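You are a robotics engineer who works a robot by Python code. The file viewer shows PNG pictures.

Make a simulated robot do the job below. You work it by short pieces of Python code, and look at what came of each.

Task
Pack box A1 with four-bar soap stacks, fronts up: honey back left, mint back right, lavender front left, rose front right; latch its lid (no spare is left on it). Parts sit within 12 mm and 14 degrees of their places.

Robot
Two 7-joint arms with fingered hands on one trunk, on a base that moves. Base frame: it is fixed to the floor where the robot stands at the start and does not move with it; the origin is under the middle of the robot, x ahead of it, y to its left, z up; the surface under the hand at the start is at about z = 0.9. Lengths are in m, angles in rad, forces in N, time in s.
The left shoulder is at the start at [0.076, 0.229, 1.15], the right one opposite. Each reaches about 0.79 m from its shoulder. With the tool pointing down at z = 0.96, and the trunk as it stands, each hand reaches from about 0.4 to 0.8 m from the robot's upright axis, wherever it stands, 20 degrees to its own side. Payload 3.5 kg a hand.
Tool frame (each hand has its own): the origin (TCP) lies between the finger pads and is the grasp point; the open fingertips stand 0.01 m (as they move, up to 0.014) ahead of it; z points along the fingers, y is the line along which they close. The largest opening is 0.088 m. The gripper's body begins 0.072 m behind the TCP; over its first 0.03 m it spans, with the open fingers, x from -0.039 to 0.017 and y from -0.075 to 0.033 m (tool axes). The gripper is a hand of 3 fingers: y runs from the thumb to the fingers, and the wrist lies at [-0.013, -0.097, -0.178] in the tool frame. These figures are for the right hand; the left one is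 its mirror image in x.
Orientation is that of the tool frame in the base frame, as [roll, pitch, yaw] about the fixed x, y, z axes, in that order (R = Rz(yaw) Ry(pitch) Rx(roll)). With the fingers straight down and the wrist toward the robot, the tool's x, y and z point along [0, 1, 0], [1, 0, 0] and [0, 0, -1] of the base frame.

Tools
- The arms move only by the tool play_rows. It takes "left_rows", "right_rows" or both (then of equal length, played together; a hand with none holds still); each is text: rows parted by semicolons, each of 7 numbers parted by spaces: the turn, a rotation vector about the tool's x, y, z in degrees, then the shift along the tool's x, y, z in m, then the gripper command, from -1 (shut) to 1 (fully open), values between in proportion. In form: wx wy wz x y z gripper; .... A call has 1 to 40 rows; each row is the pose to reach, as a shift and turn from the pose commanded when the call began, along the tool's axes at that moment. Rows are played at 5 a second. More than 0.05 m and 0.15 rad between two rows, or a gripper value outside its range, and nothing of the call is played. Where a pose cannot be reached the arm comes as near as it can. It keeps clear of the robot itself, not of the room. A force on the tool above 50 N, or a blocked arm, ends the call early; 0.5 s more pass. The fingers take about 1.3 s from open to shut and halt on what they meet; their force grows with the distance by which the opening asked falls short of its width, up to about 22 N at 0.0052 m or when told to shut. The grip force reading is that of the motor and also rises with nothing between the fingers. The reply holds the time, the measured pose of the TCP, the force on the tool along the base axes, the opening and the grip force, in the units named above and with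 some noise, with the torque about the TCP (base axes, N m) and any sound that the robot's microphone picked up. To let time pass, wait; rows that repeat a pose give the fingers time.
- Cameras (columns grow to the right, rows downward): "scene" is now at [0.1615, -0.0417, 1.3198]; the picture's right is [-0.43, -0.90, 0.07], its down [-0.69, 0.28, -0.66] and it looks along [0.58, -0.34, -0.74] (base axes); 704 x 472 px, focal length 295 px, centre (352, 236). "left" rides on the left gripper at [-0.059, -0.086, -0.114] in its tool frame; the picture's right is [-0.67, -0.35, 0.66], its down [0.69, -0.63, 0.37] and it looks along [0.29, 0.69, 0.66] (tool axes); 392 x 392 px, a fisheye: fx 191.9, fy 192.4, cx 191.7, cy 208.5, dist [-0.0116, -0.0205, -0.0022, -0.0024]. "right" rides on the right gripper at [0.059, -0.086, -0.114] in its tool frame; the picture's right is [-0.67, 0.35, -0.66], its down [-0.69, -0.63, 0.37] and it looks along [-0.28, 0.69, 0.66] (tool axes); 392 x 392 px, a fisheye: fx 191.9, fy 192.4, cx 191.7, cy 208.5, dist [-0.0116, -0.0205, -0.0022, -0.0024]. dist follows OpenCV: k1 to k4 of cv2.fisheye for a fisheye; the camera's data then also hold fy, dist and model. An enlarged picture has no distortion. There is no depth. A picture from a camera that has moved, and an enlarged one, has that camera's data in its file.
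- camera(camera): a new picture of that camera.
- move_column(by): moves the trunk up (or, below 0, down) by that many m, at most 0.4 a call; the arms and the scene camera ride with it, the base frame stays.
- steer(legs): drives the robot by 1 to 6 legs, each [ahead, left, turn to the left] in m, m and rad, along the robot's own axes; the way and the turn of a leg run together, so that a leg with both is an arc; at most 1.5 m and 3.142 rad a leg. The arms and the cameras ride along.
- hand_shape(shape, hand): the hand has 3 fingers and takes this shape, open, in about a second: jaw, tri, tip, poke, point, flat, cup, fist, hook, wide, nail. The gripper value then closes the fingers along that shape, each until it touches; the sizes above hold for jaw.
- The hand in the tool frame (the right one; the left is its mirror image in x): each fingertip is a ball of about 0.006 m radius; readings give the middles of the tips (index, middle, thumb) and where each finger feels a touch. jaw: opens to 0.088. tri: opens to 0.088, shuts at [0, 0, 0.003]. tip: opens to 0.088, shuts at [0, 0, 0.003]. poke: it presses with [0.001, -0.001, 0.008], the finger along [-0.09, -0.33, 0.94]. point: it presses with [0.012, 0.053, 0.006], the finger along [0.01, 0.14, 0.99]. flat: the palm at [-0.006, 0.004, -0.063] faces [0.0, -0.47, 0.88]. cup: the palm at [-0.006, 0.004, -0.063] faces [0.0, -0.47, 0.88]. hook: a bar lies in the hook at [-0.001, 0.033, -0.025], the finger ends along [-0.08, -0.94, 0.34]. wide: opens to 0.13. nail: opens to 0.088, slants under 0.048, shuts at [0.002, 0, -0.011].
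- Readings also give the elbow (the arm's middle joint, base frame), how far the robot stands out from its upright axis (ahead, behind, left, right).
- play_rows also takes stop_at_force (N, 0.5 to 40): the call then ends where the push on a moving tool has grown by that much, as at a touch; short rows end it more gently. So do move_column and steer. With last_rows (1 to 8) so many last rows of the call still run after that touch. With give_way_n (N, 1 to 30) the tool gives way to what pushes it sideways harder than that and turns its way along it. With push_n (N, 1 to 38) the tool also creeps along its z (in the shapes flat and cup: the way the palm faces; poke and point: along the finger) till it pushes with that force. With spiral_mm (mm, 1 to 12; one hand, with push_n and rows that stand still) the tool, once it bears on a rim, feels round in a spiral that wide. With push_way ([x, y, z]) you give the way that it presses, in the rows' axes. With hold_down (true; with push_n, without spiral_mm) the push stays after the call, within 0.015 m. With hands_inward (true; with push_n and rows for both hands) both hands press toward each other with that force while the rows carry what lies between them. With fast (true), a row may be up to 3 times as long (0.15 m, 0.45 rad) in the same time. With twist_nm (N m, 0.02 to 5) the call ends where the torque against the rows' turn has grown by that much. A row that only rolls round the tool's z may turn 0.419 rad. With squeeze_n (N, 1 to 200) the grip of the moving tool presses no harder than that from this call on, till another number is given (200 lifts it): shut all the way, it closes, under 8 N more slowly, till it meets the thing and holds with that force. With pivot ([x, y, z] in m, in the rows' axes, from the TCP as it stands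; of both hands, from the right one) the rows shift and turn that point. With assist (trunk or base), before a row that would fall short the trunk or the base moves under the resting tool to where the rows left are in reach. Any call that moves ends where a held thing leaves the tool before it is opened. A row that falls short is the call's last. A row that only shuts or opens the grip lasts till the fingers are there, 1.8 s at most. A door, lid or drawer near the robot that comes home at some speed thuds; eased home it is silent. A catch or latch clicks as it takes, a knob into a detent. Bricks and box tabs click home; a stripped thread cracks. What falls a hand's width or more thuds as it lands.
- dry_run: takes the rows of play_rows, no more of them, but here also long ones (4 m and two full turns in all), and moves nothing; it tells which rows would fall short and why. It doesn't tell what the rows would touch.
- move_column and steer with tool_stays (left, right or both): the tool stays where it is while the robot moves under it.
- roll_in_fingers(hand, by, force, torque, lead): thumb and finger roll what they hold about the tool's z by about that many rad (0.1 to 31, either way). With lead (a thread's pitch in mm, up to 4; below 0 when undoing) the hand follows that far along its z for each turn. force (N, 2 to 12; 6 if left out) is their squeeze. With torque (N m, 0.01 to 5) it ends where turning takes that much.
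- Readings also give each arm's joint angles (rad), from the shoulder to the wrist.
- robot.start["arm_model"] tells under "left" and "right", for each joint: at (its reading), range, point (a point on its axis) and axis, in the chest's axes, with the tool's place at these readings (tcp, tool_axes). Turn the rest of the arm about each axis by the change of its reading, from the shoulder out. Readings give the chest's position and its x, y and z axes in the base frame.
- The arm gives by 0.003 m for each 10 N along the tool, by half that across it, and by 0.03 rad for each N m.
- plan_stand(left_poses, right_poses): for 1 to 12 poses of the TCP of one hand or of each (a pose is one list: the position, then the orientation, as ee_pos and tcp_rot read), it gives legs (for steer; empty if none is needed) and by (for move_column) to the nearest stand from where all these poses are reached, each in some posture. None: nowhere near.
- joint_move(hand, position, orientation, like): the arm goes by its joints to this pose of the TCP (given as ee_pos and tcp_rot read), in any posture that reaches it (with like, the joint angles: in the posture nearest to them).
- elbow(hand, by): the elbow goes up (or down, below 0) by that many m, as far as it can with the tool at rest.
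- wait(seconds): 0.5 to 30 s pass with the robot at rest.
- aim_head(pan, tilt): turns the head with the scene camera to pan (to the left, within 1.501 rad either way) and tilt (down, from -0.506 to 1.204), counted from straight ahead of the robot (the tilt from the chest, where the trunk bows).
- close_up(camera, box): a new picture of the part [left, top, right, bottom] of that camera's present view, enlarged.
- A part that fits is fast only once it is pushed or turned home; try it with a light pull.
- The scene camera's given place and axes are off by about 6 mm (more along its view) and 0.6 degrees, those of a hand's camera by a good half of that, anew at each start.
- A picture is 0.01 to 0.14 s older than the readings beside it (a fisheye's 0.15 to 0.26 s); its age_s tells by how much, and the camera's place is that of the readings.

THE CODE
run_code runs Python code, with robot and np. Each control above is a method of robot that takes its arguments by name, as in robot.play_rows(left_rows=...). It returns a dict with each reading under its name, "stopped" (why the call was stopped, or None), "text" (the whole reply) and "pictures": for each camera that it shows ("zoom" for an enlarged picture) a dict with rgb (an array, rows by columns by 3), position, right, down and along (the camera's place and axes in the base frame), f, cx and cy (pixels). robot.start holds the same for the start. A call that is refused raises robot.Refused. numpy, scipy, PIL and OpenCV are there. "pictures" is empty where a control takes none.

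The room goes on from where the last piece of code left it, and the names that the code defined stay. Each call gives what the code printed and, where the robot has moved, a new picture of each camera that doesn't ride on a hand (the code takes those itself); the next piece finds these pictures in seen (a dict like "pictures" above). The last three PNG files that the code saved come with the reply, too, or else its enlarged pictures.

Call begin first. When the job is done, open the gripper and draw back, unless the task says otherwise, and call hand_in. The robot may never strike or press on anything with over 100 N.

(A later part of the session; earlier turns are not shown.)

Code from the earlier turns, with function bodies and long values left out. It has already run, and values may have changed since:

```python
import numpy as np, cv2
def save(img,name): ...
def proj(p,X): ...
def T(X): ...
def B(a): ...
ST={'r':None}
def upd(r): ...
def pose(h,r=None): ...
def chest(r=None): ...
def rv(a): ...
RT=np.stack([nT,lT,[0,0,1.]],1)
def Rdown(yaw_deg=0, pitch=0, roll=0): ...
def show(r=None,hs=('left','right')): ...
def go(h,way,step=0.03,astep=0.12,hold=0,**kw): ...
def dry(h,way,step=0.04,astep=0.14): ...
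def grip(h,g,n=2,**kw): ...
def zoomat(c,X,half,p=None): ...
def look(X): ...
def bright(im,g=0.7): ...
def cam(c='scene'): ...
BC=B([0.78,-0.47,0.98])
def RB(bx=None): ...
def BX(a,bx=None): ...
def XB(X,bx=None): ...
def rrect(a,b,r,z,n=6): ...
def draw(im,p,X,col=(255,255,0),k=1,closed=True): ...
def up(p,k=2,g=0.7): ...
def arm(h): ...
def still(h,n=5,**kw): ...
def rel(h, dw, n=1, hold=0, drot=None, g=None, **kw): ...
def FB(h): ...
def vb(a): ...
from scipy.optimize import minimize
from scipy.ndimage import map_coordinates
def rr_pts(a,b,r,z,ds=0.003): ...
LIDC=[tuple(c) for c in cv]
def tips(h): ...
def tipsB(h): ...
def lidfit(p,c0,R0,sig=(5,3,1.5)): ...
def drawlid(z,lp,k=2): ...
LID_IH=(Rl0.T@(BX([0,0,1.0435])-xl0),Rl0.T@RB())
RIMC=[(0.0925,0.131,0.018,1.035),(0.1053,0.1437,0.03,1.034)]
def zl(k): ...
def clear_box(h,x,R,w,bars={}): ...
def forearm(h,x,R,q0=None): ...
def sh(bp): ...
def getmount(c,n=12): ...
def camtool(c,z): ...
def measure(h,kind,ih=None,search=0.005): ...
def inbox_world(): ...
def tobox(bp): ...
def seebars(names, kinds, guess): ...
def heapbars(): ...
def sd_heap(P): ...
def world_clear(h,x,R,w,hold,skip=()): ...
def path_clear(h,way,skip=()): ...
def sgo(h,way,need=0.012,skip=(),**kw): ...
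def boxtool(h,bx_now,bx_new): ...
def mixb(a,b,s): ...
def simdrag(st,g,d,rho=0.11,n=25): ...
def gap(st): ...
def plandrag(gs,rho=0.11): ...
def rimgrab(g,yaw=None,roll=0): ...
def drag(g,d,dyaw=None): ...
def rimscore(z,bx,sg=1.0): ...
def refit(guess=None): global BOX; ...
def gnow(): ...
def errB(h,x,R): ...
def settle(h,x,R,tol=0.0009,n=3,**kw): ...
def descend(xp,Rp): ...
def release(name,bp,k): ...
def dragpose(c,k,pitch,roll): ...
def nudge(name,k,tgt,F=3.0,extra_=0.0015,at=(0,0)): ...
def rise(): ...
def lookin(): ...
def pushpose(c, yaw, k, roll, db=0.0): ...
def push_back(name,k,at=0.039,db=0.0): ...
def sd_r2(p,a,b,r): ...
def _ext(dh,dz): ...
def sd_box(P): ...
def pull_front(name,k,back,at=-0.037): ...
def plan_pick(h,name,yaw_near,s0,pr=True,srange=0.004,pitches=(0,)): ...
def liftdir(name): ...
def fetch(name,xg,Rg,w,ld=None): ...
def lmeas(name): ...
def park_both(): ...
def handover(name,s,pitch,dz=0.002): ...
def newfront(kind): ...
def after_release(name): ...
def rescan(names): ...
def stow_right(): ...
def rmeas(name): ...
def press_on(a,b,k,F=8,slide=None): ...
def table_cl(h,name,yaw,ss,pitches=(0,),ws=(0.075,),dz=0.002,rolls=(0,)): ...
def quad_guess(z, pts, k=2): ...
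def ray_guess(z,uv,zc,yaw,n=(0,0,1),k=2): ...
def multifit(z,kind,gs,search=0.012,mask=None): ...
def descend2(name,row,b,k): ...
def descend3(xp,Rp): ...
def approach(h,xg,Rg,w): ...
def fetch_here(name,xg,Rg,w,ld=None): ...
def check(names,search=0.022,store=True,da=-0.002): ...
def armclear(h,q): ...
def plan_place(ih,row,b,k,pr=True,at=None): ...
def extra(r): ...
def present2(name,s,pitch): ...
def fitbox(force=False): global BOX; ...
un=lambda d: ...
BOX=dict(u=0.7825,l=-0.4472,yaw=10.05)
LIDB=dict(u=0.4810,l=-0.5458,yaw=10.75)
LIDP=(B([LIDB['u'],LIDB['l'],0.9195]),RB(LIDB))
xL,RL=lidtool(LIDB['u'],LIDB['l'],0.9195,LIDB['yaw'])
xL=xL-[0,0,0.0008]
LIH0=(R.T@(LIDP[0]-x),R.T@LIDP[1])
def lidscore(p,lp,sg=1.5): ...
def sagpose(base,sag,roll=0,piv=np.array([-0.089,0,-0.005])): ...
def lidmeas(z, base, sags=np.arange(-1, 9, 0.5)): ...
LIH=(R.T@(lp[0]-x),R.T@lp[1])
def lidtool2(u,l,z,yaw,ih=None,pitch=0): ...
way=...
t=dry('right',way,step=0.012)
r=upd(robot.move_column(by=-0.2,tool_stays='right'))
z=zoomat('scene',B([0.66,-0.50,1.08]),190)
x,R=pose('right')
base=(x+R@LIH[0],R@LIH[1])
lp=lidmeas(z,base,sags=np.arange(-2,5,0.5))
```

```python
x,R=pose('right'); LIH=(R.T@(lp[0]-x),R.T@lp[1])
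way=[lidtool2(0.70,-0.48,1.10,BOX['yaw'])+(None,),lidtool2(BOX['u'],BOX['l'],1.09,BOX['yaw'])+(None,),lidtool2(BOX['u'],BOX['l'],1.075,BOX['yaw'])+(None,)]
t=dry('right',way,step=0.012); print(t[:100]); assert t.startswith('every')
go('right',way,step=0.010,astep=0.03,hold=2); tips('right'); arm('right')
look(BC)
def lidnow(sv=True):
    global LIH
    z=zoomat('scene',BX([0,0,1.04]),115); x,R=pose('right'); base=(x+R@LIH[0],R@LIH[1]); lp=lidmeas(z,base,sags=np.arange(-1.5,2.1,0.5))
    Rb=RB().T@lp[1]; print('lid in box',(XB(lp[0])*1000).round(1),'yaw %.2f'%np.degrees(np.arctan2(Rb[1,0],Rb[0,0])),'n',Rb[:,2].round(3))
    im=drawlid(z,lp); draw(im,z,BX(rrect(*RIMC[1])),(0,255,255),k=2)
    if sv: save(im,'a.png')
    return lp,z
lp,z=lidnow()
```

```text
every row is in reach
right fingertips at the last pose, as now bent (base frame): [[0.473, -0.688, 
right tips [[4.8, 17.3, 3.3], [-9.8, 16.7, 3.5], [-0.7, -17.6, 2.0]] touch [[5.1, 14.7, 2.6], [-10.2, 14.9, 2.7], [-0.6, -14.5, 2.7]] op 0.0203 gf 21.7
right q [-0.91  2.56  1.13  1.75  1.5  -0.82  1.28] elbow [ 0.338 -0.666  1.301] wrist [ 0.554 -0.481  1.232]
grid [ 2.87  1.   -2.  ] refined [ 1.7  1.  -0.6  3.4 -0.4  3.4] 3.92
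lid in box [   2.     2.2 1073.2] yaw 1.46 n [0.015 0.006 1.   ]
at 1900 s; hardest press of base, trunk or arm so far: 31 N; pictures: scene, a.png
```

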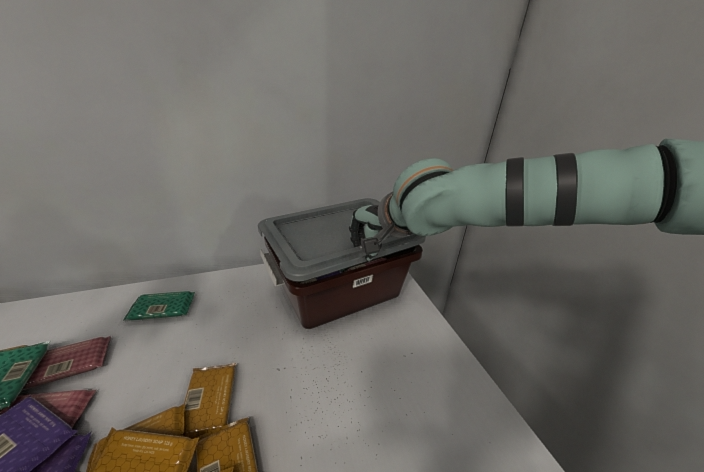

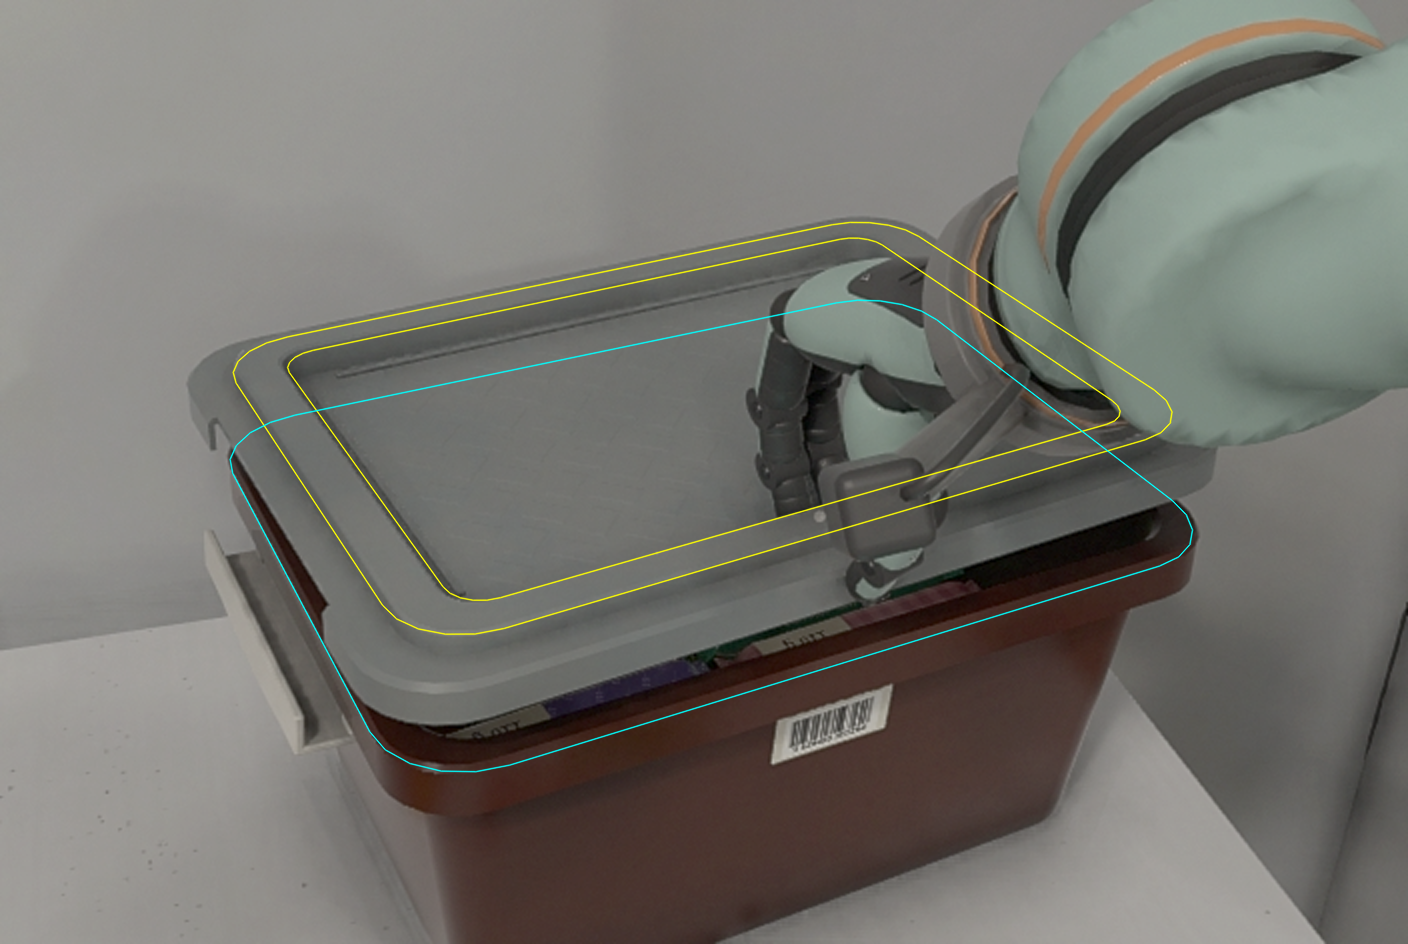

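```python
x,R=pose('right'); LIH=(R.T@(lp[0]-x),R.T@lp[1])
Rl=Rdown(0,-20,0); xl=B([0.84,-0.16,1.10])
print(dry('left',[(B([0.70,-0.08,1.16]),Rl,None),(xl,Rl,None)])[:100], path_clear('left',[(B([0.70,-0.08,1.16]),Rl,None),(xl,Rl,None)]))
sgo('left',[(B([0.70,-0.08,1.16]),Rl,None),(xl,Rl,None)],need=0.03,hold=3); arm('left')
def lidcurves(lp): 
    return [rrect(c[0],c[1],c[2],0)@lp[1].T+lp[0] for c in LIDC]+[rrect(0.107,0.145,0.03,-0.0175)@lp[1].T+lp[0]]
for h in('left','right'):
    p=cam(h); im=up(p,3,0.55)
    for c in lidcurves(lp): draw(im,p,c,k=3)
    draw(im,p,BX(rrect(*RIMC[1])),(0,255,255),k=3); save(im,h+'.png'); print(XB(p['position']).round(3))
```

```text
every row is in reach
left fingertips at the last pose, as now bent (base frame): [[0.751, -0.496, 1 (0.03819999999999991, 'wall', 'middle')
left q [ 1.75  0.54 -0.97  0.64  1.72 -1.31  0.93] elbow [0.474 0.006 1.196] wrist [ 0.739 -0.085  1.265]
[0.018 0.272 1.226]
[-0.2    0.074  1.162]
at 1904 s; hardest press of base, trunk or arm so far: 31 N; pictures: scene, left.png, right.png
```

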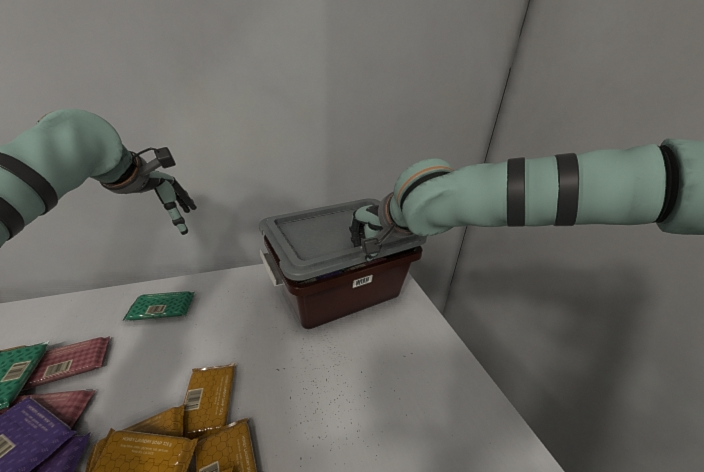

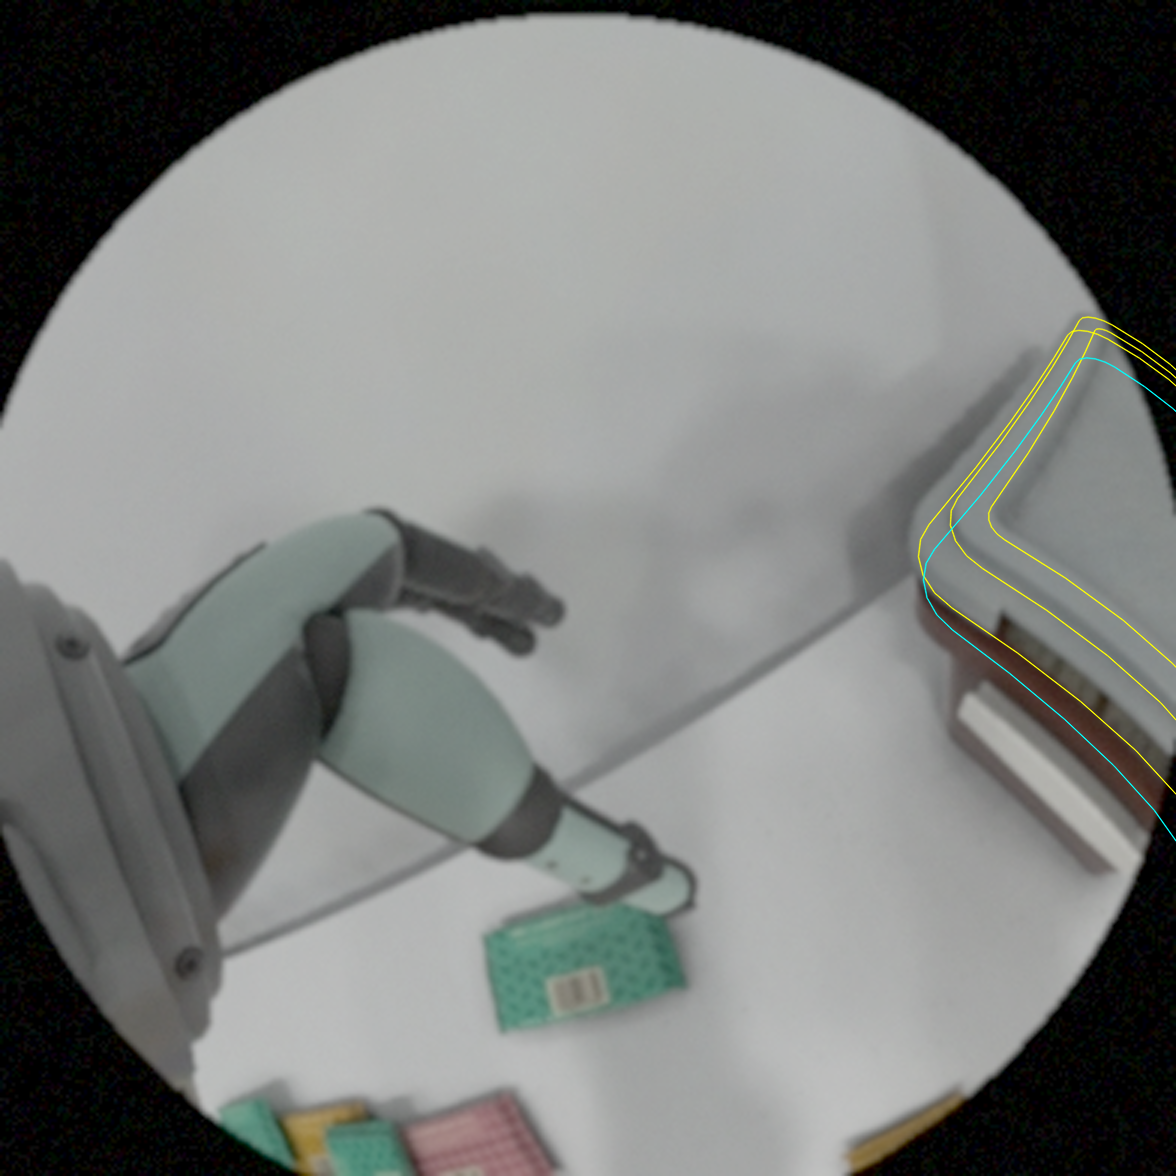

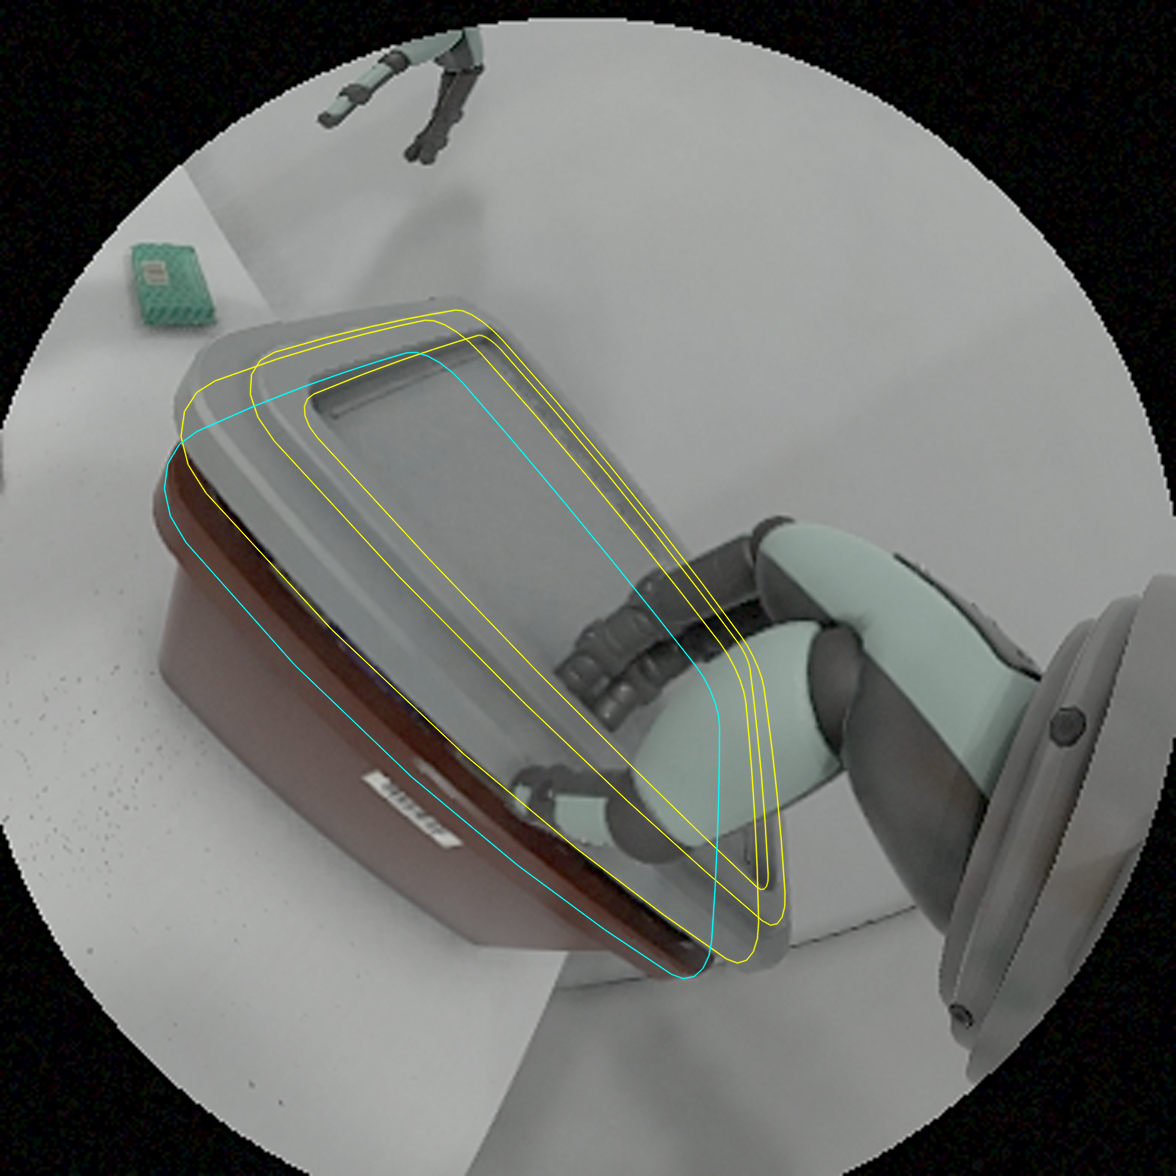

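```python
Rl=Rdown(-75,0,0); xl=B([0.765,-0.17,1.09]); way=[(B([0.75,-0.14,1.13]),Rl,None),(xl,Rl,None)]
print(dry('left',way)[:100], path_clear('left',way))
sgo('left',way,need=0.03,hold=2); arm('left')
x1,R1=lidtool2(BOX['u'],BOX['l'],1.0595,BOX['yaw']+0.6)
r=go('right',(x1,R1,None),step=0.003,astep=0.01,stop_at_force=2.5); settle('right',x1,R1,tol=0.0007,n=2,stop_at_force=2.5); still('right',3)
lp,z=lidnow()
for h,X,hf in(('left',BX([0,0.12,1.04]),80),('right',BX([-0.09,0.06,1.04]),85)):
    p=cam(h); z=zoomat(h,X,hf,p); im=up(z,3,0.55)
    for c in lidcurves(lp): draw(im,z,c,k=3)
    draw(im,z,BX(rrect(*RIMC[1])),(0,255,255),k=3); save(im,h+'.png'); print(XB(p['position']).round(3))
```

```text
every row is in reach
left fingertips at the last pose, as now bent (base frame): [[0.628, -0.499, 1 (0.041243785391624994, 'wall', 'middle')
left q [ 1.72  0.46 -0.65  0.52  2.13 -1.83 -0.32] elbow [ 0.475 -0.009  1.192] wrist [ 0.747 -0.073  1.268]
grid [2.96 0.5  1.  ] refined [ 2.1 -1.3 -1.4 -2.3 -0.7 -3.1] 3.65
lid in box [   2.3   -0.5 1057.8] yaw -0.85 n [0.002 0.002 1.   ]
[-0.038  0.354  1.2  ]
[-0.202  0.077  1.145]
at 1912 s; hardest press of base, trunk or arm so far: 31 N; pictures: scene, a.png, left.png, right.png
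```

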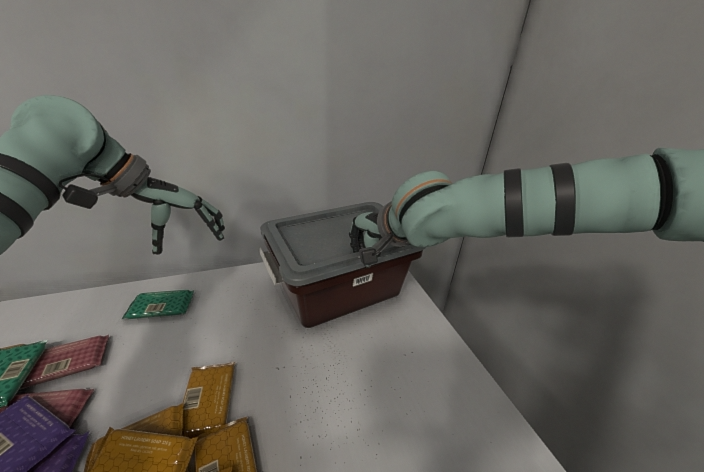

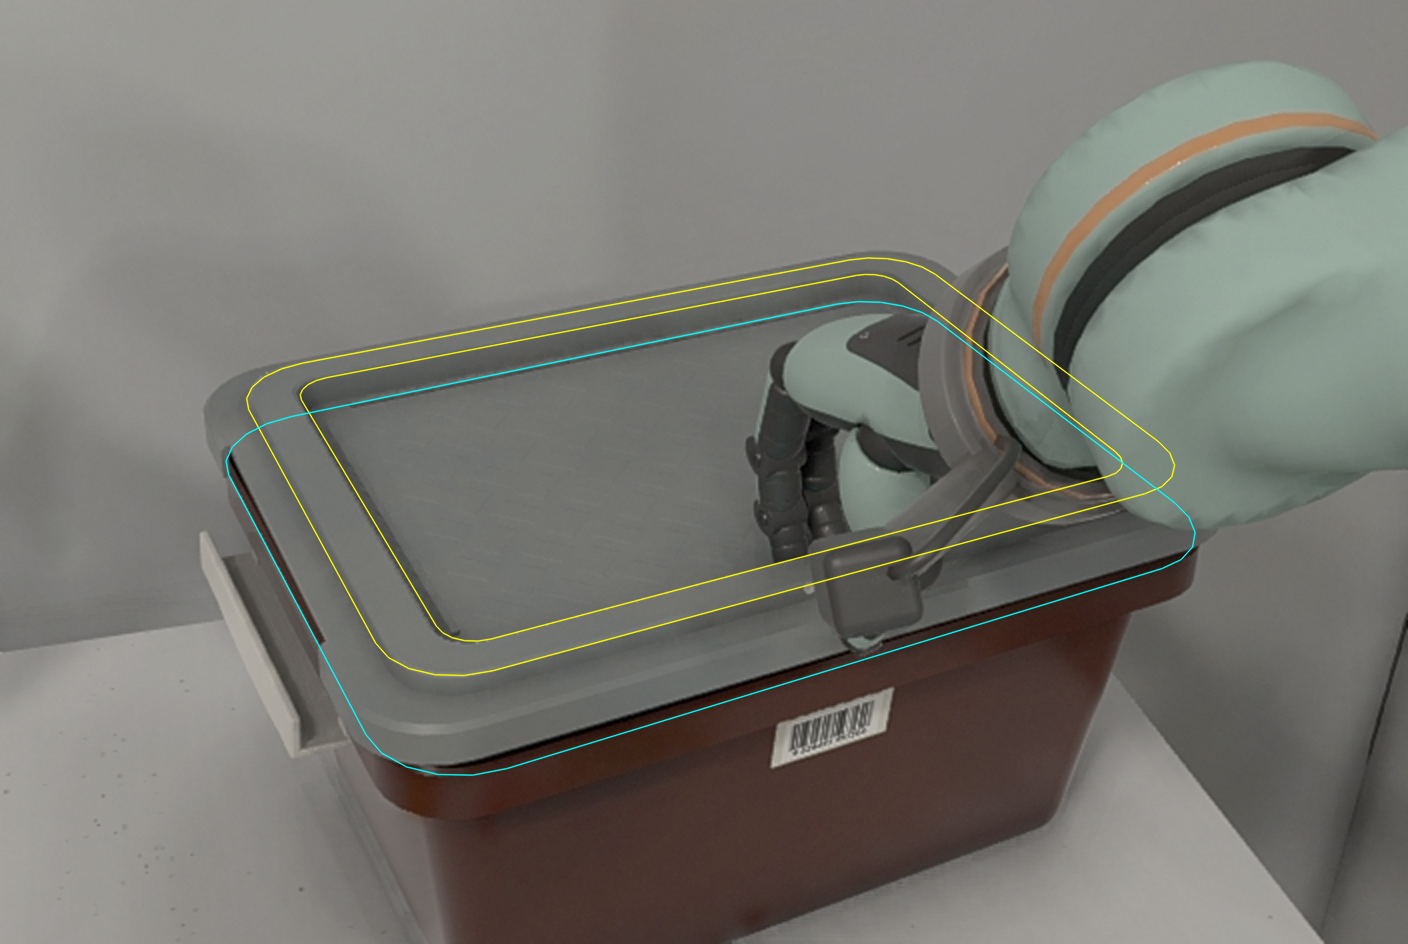

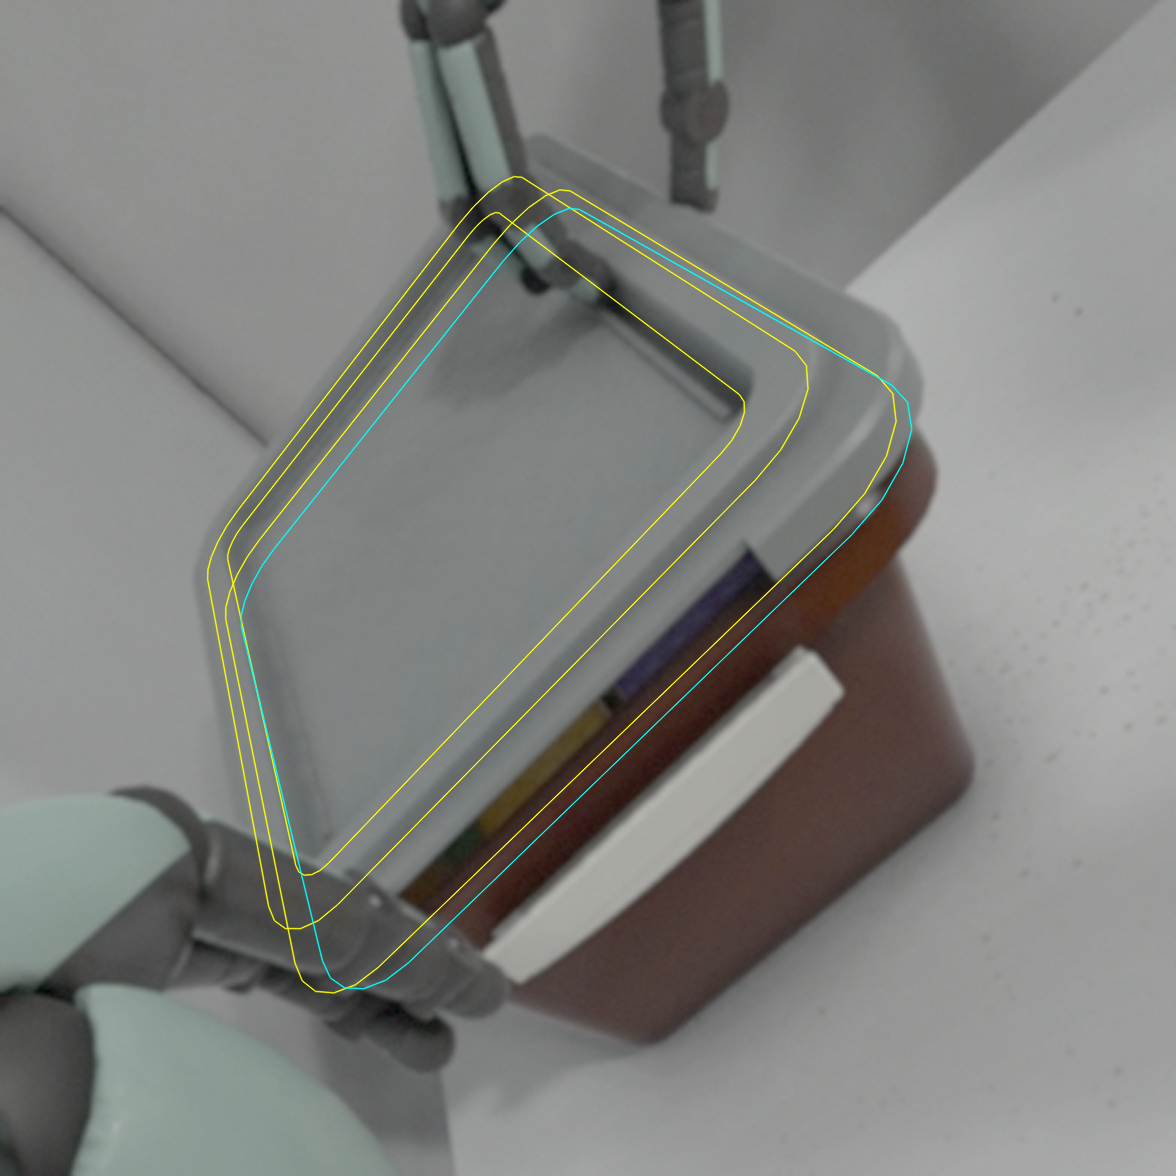

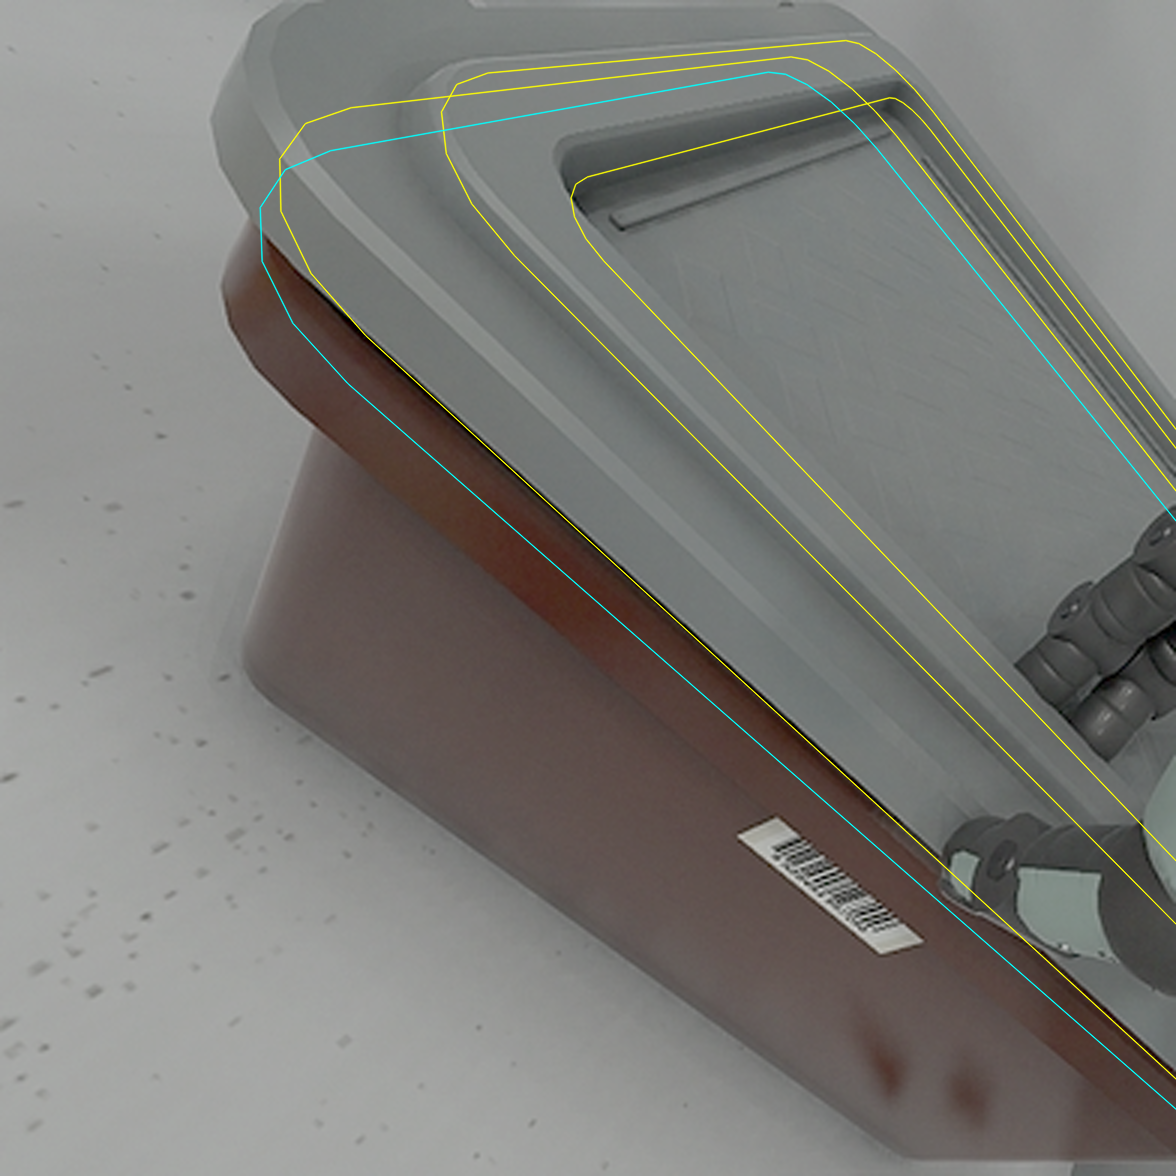

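```python
import inspect
lp,z=lidnow()
save(up(cam('left'),2),'b.png'); save(up(cam('right'),2),'c.png'); show()
```

```text
grid [2.96 0.5  1.  ] refined [ 2.1 -1.3 -1.4 -2.3 -0.7 -3.2] 3.66
lid in box [   2.3   -0.5 1057.8] yaw -0.87 n [0.002 0.002 1.   ]
l T [ 0.7627 -0.1725  1.0883] y [ 0.261 -0.965 -0.001] z [-0.     0.001 -1.   ] F [ 1.2  0.6 -0.1] op 0.0812 gf 0.0
r T [ 0.685  -0.4565  1.0606] y [0.96  0.162 0.227] z [ 0.232 -0.012 -0.973] F [ 0.3  0.4 -1.5] op 0.0208 gf 21.8
at 1912 s; hardest press of base, trunk or arm so far: 31 N; pictures: a.png, b.png, c.png
```

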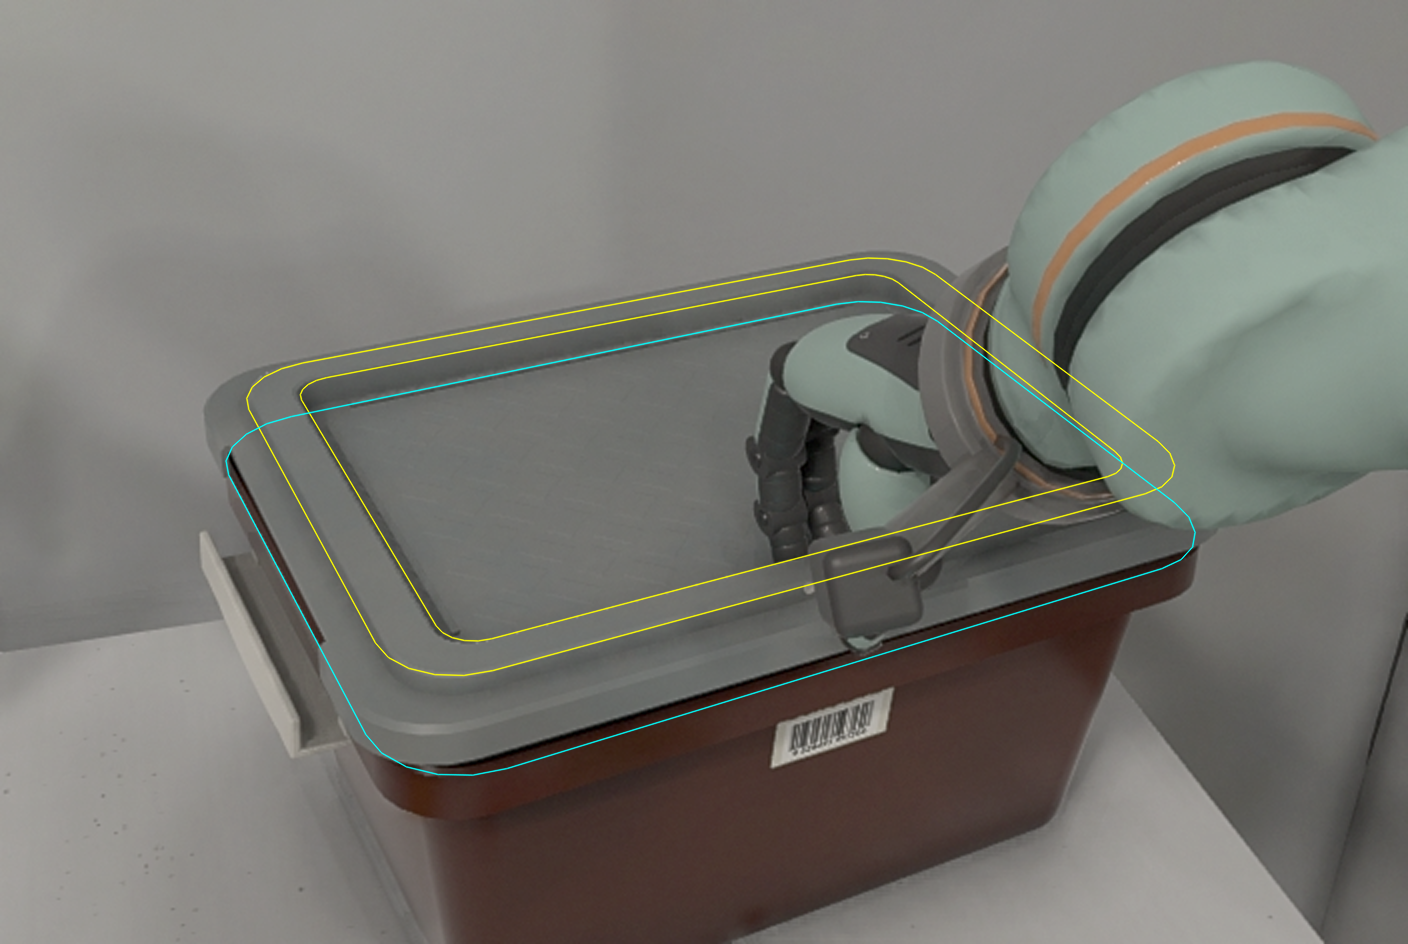

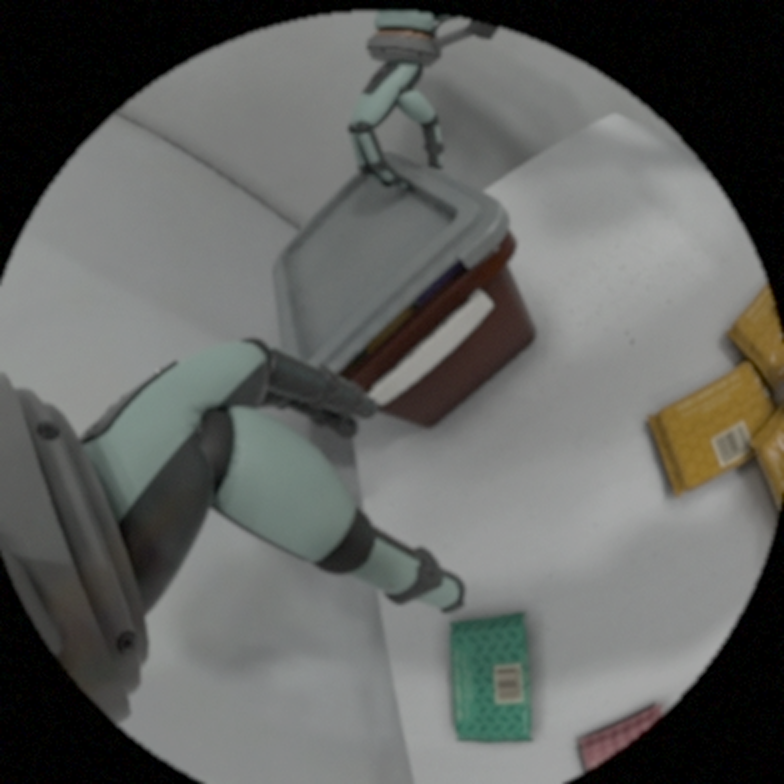

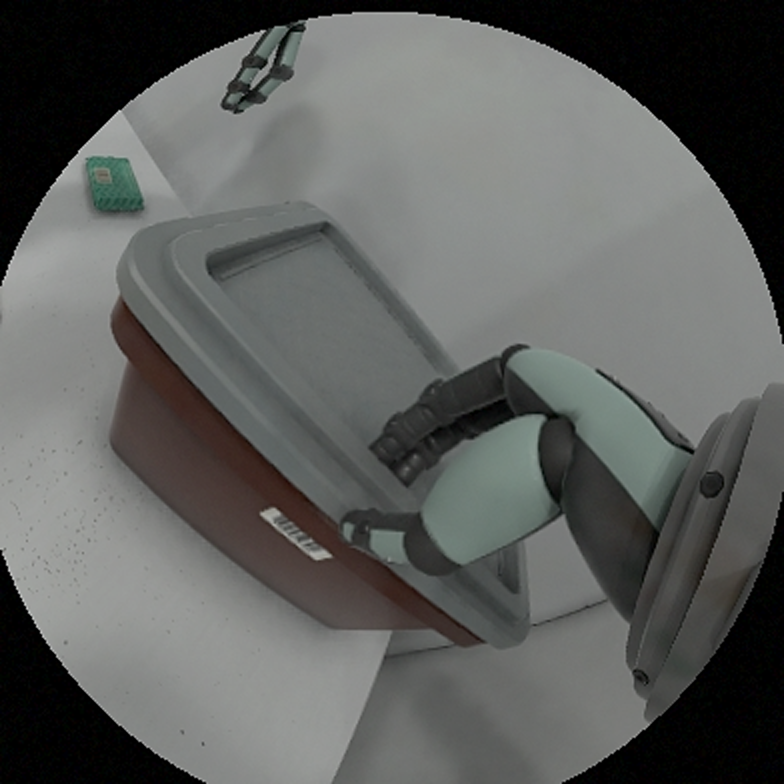

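```python
x0,R0=pose('right')
# small correction: -1.2 mm in a, +0.4 deg about lid centre
c=lp[0]; Rz_=rv([0,0,np.radians(0.4)])
xt=c+Rz_@(x0-c)+vb(np.array([-0.0012,0.0,0])); Rt=Rz_@R0
r=rel('right',xt-x0,n=1,hold=2,drot=[0,0,np.radians(0.4)]); show(hs=('right',))
r=rel('right',[0,0,-0.016],n=16,stop_at_force=3.0); show(hs=('right',)); print(r.get('right_torque'), FB('right'))
lp,z=lidnow()
save(up(cam('left'),2),'b.png'); save(up(cam('right'),2),'c.png')
```

```text
r T [ 0.6853 -0.4567  1.0618] y [0.96  0.168 0.223] z [ 0.229 -0.012 -0.973] F [-0.8 -0.2 -0.6] op 0.0208 gf 22.0
STOPPED: stopped in row 16 (right hand): the force on the tool changed by as much as was asked; the commanded pose now lies on the row's line, as far along as the tool got
r T [ 0.6835 -0.4576  1.0475] y [0.959 0.17  0.228] z [ 0.234 -0.014 -0.972] F [-0.3  0.5  1.2] op 0.0206 gf 22.5
None [-0.2  0.6  1.2]
grid [ 1.47 -1.5   2.  ] refined [ 2.6 -0.8 -0.4 -1.8 -2.6 -0.1] 2.43
lid in box [   1.1   -0.2 1049. ] yaw 1.01 n [-0.05  -0.017  0.999]
at 1916 s; hardest press of base, trunk or arm so far: 31 N; pictures: scene, a.png, b.png, c.png
```

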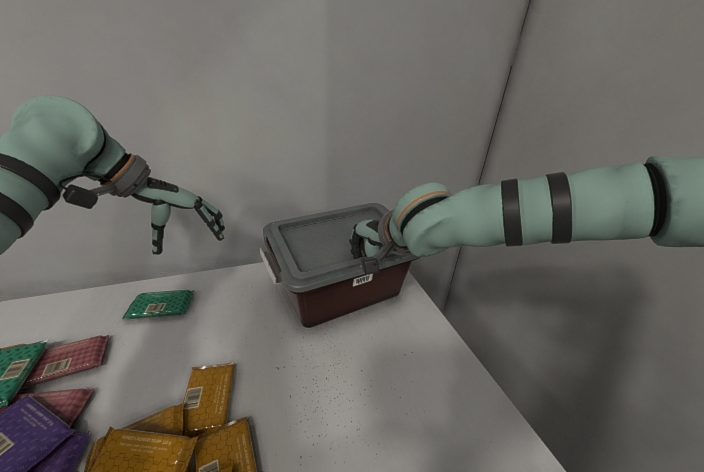

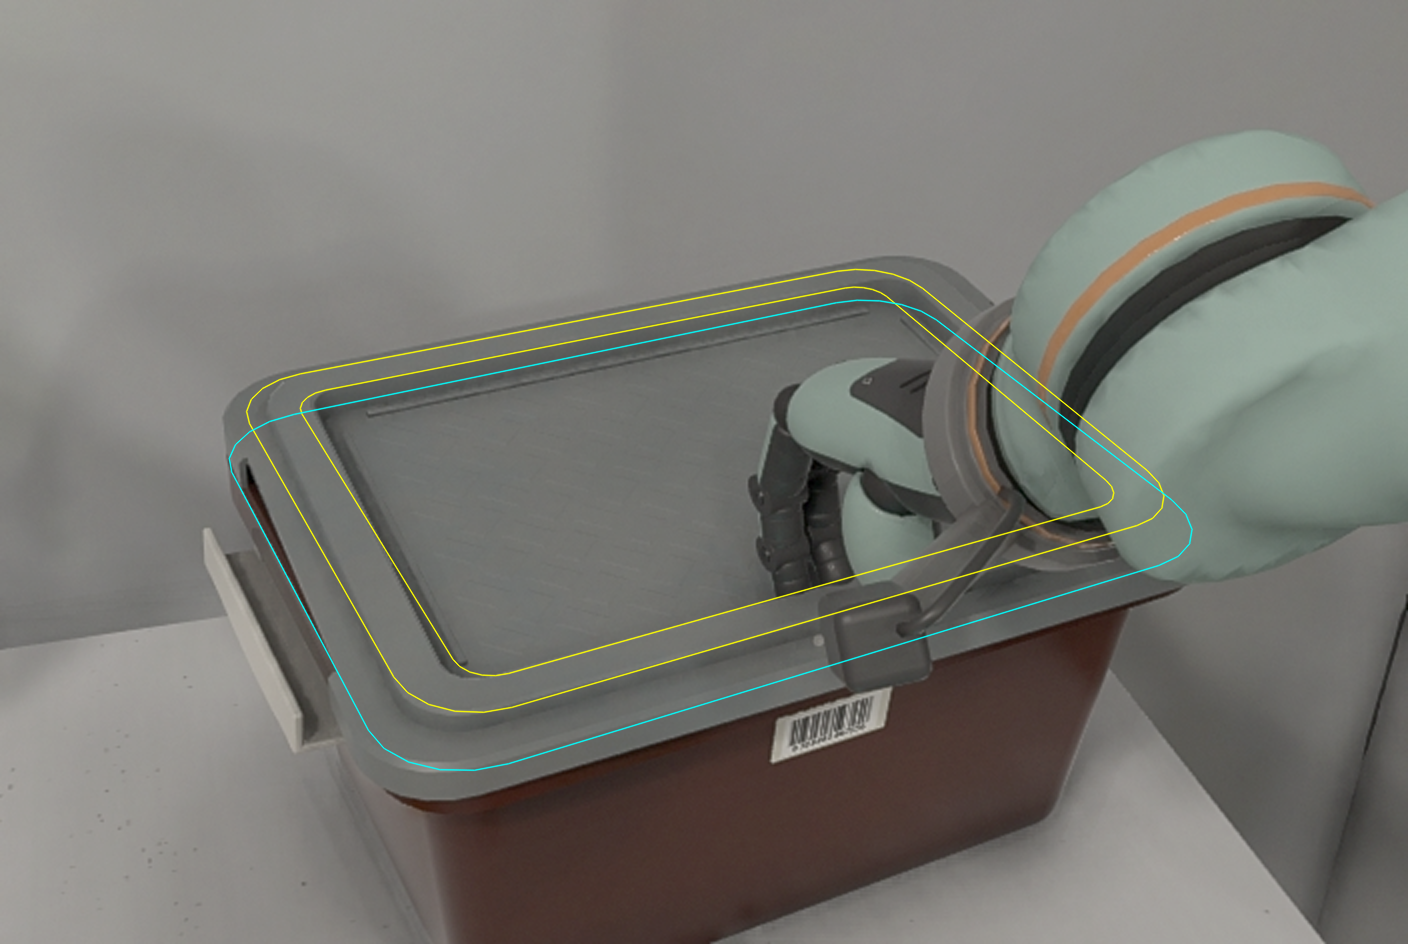

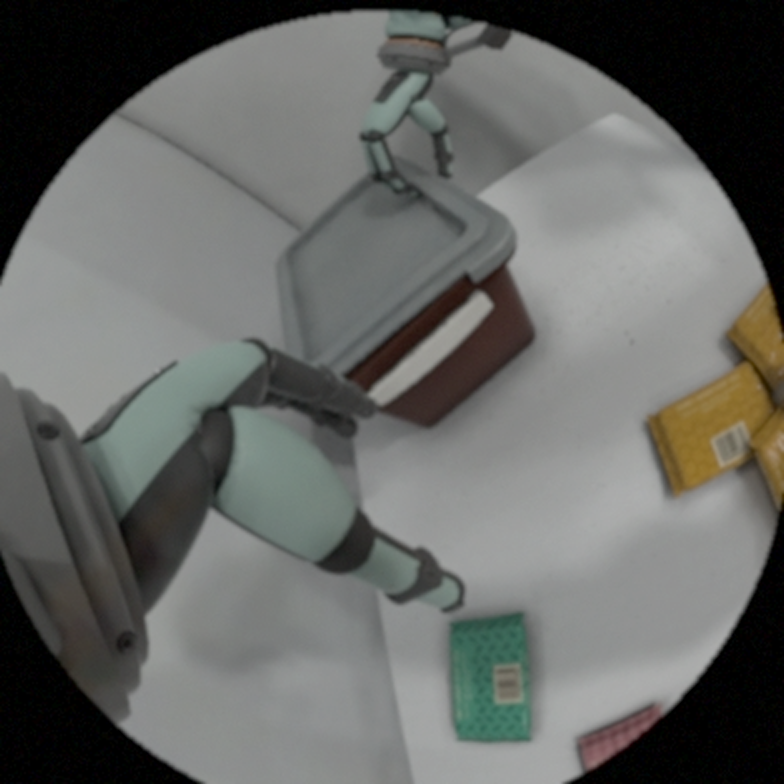

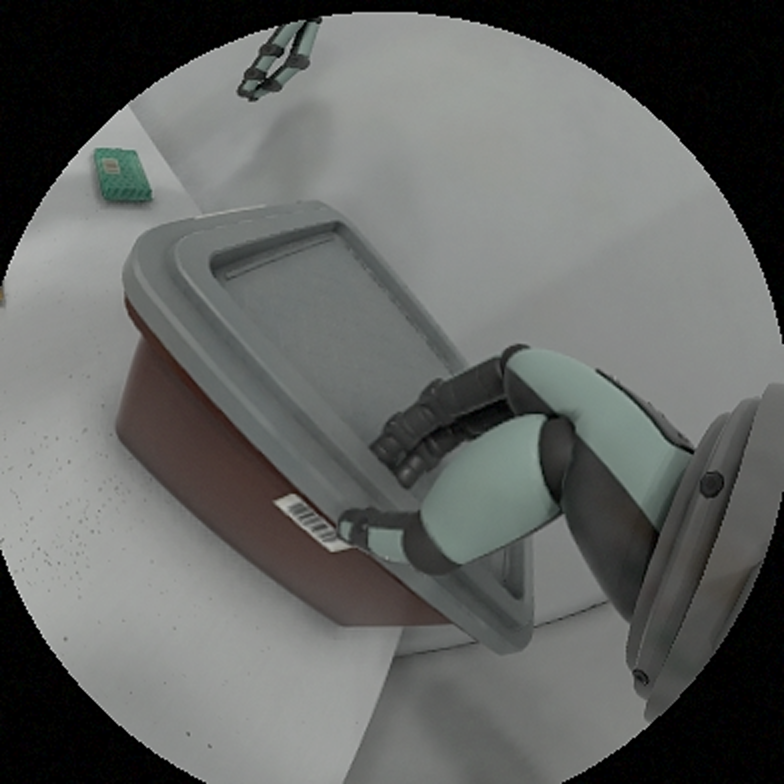

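```python
z1=zoomat('left',BX([0.0,0.145,1.03]),60); save(up(z1,2),'a.png')
z2=zoomat('scene',BX([0.0,0.145,1.03]),45); save(up(z2,2),'b.png')
z3=zoomat('right',BX([-0.10,0.14,1.03]),50); save(up(z3,2),'c.png')
```

```text
at 1916 s; hardest press of base, trunk or arm so far: 31 N; pictures: a.png, b.png, c.png
```

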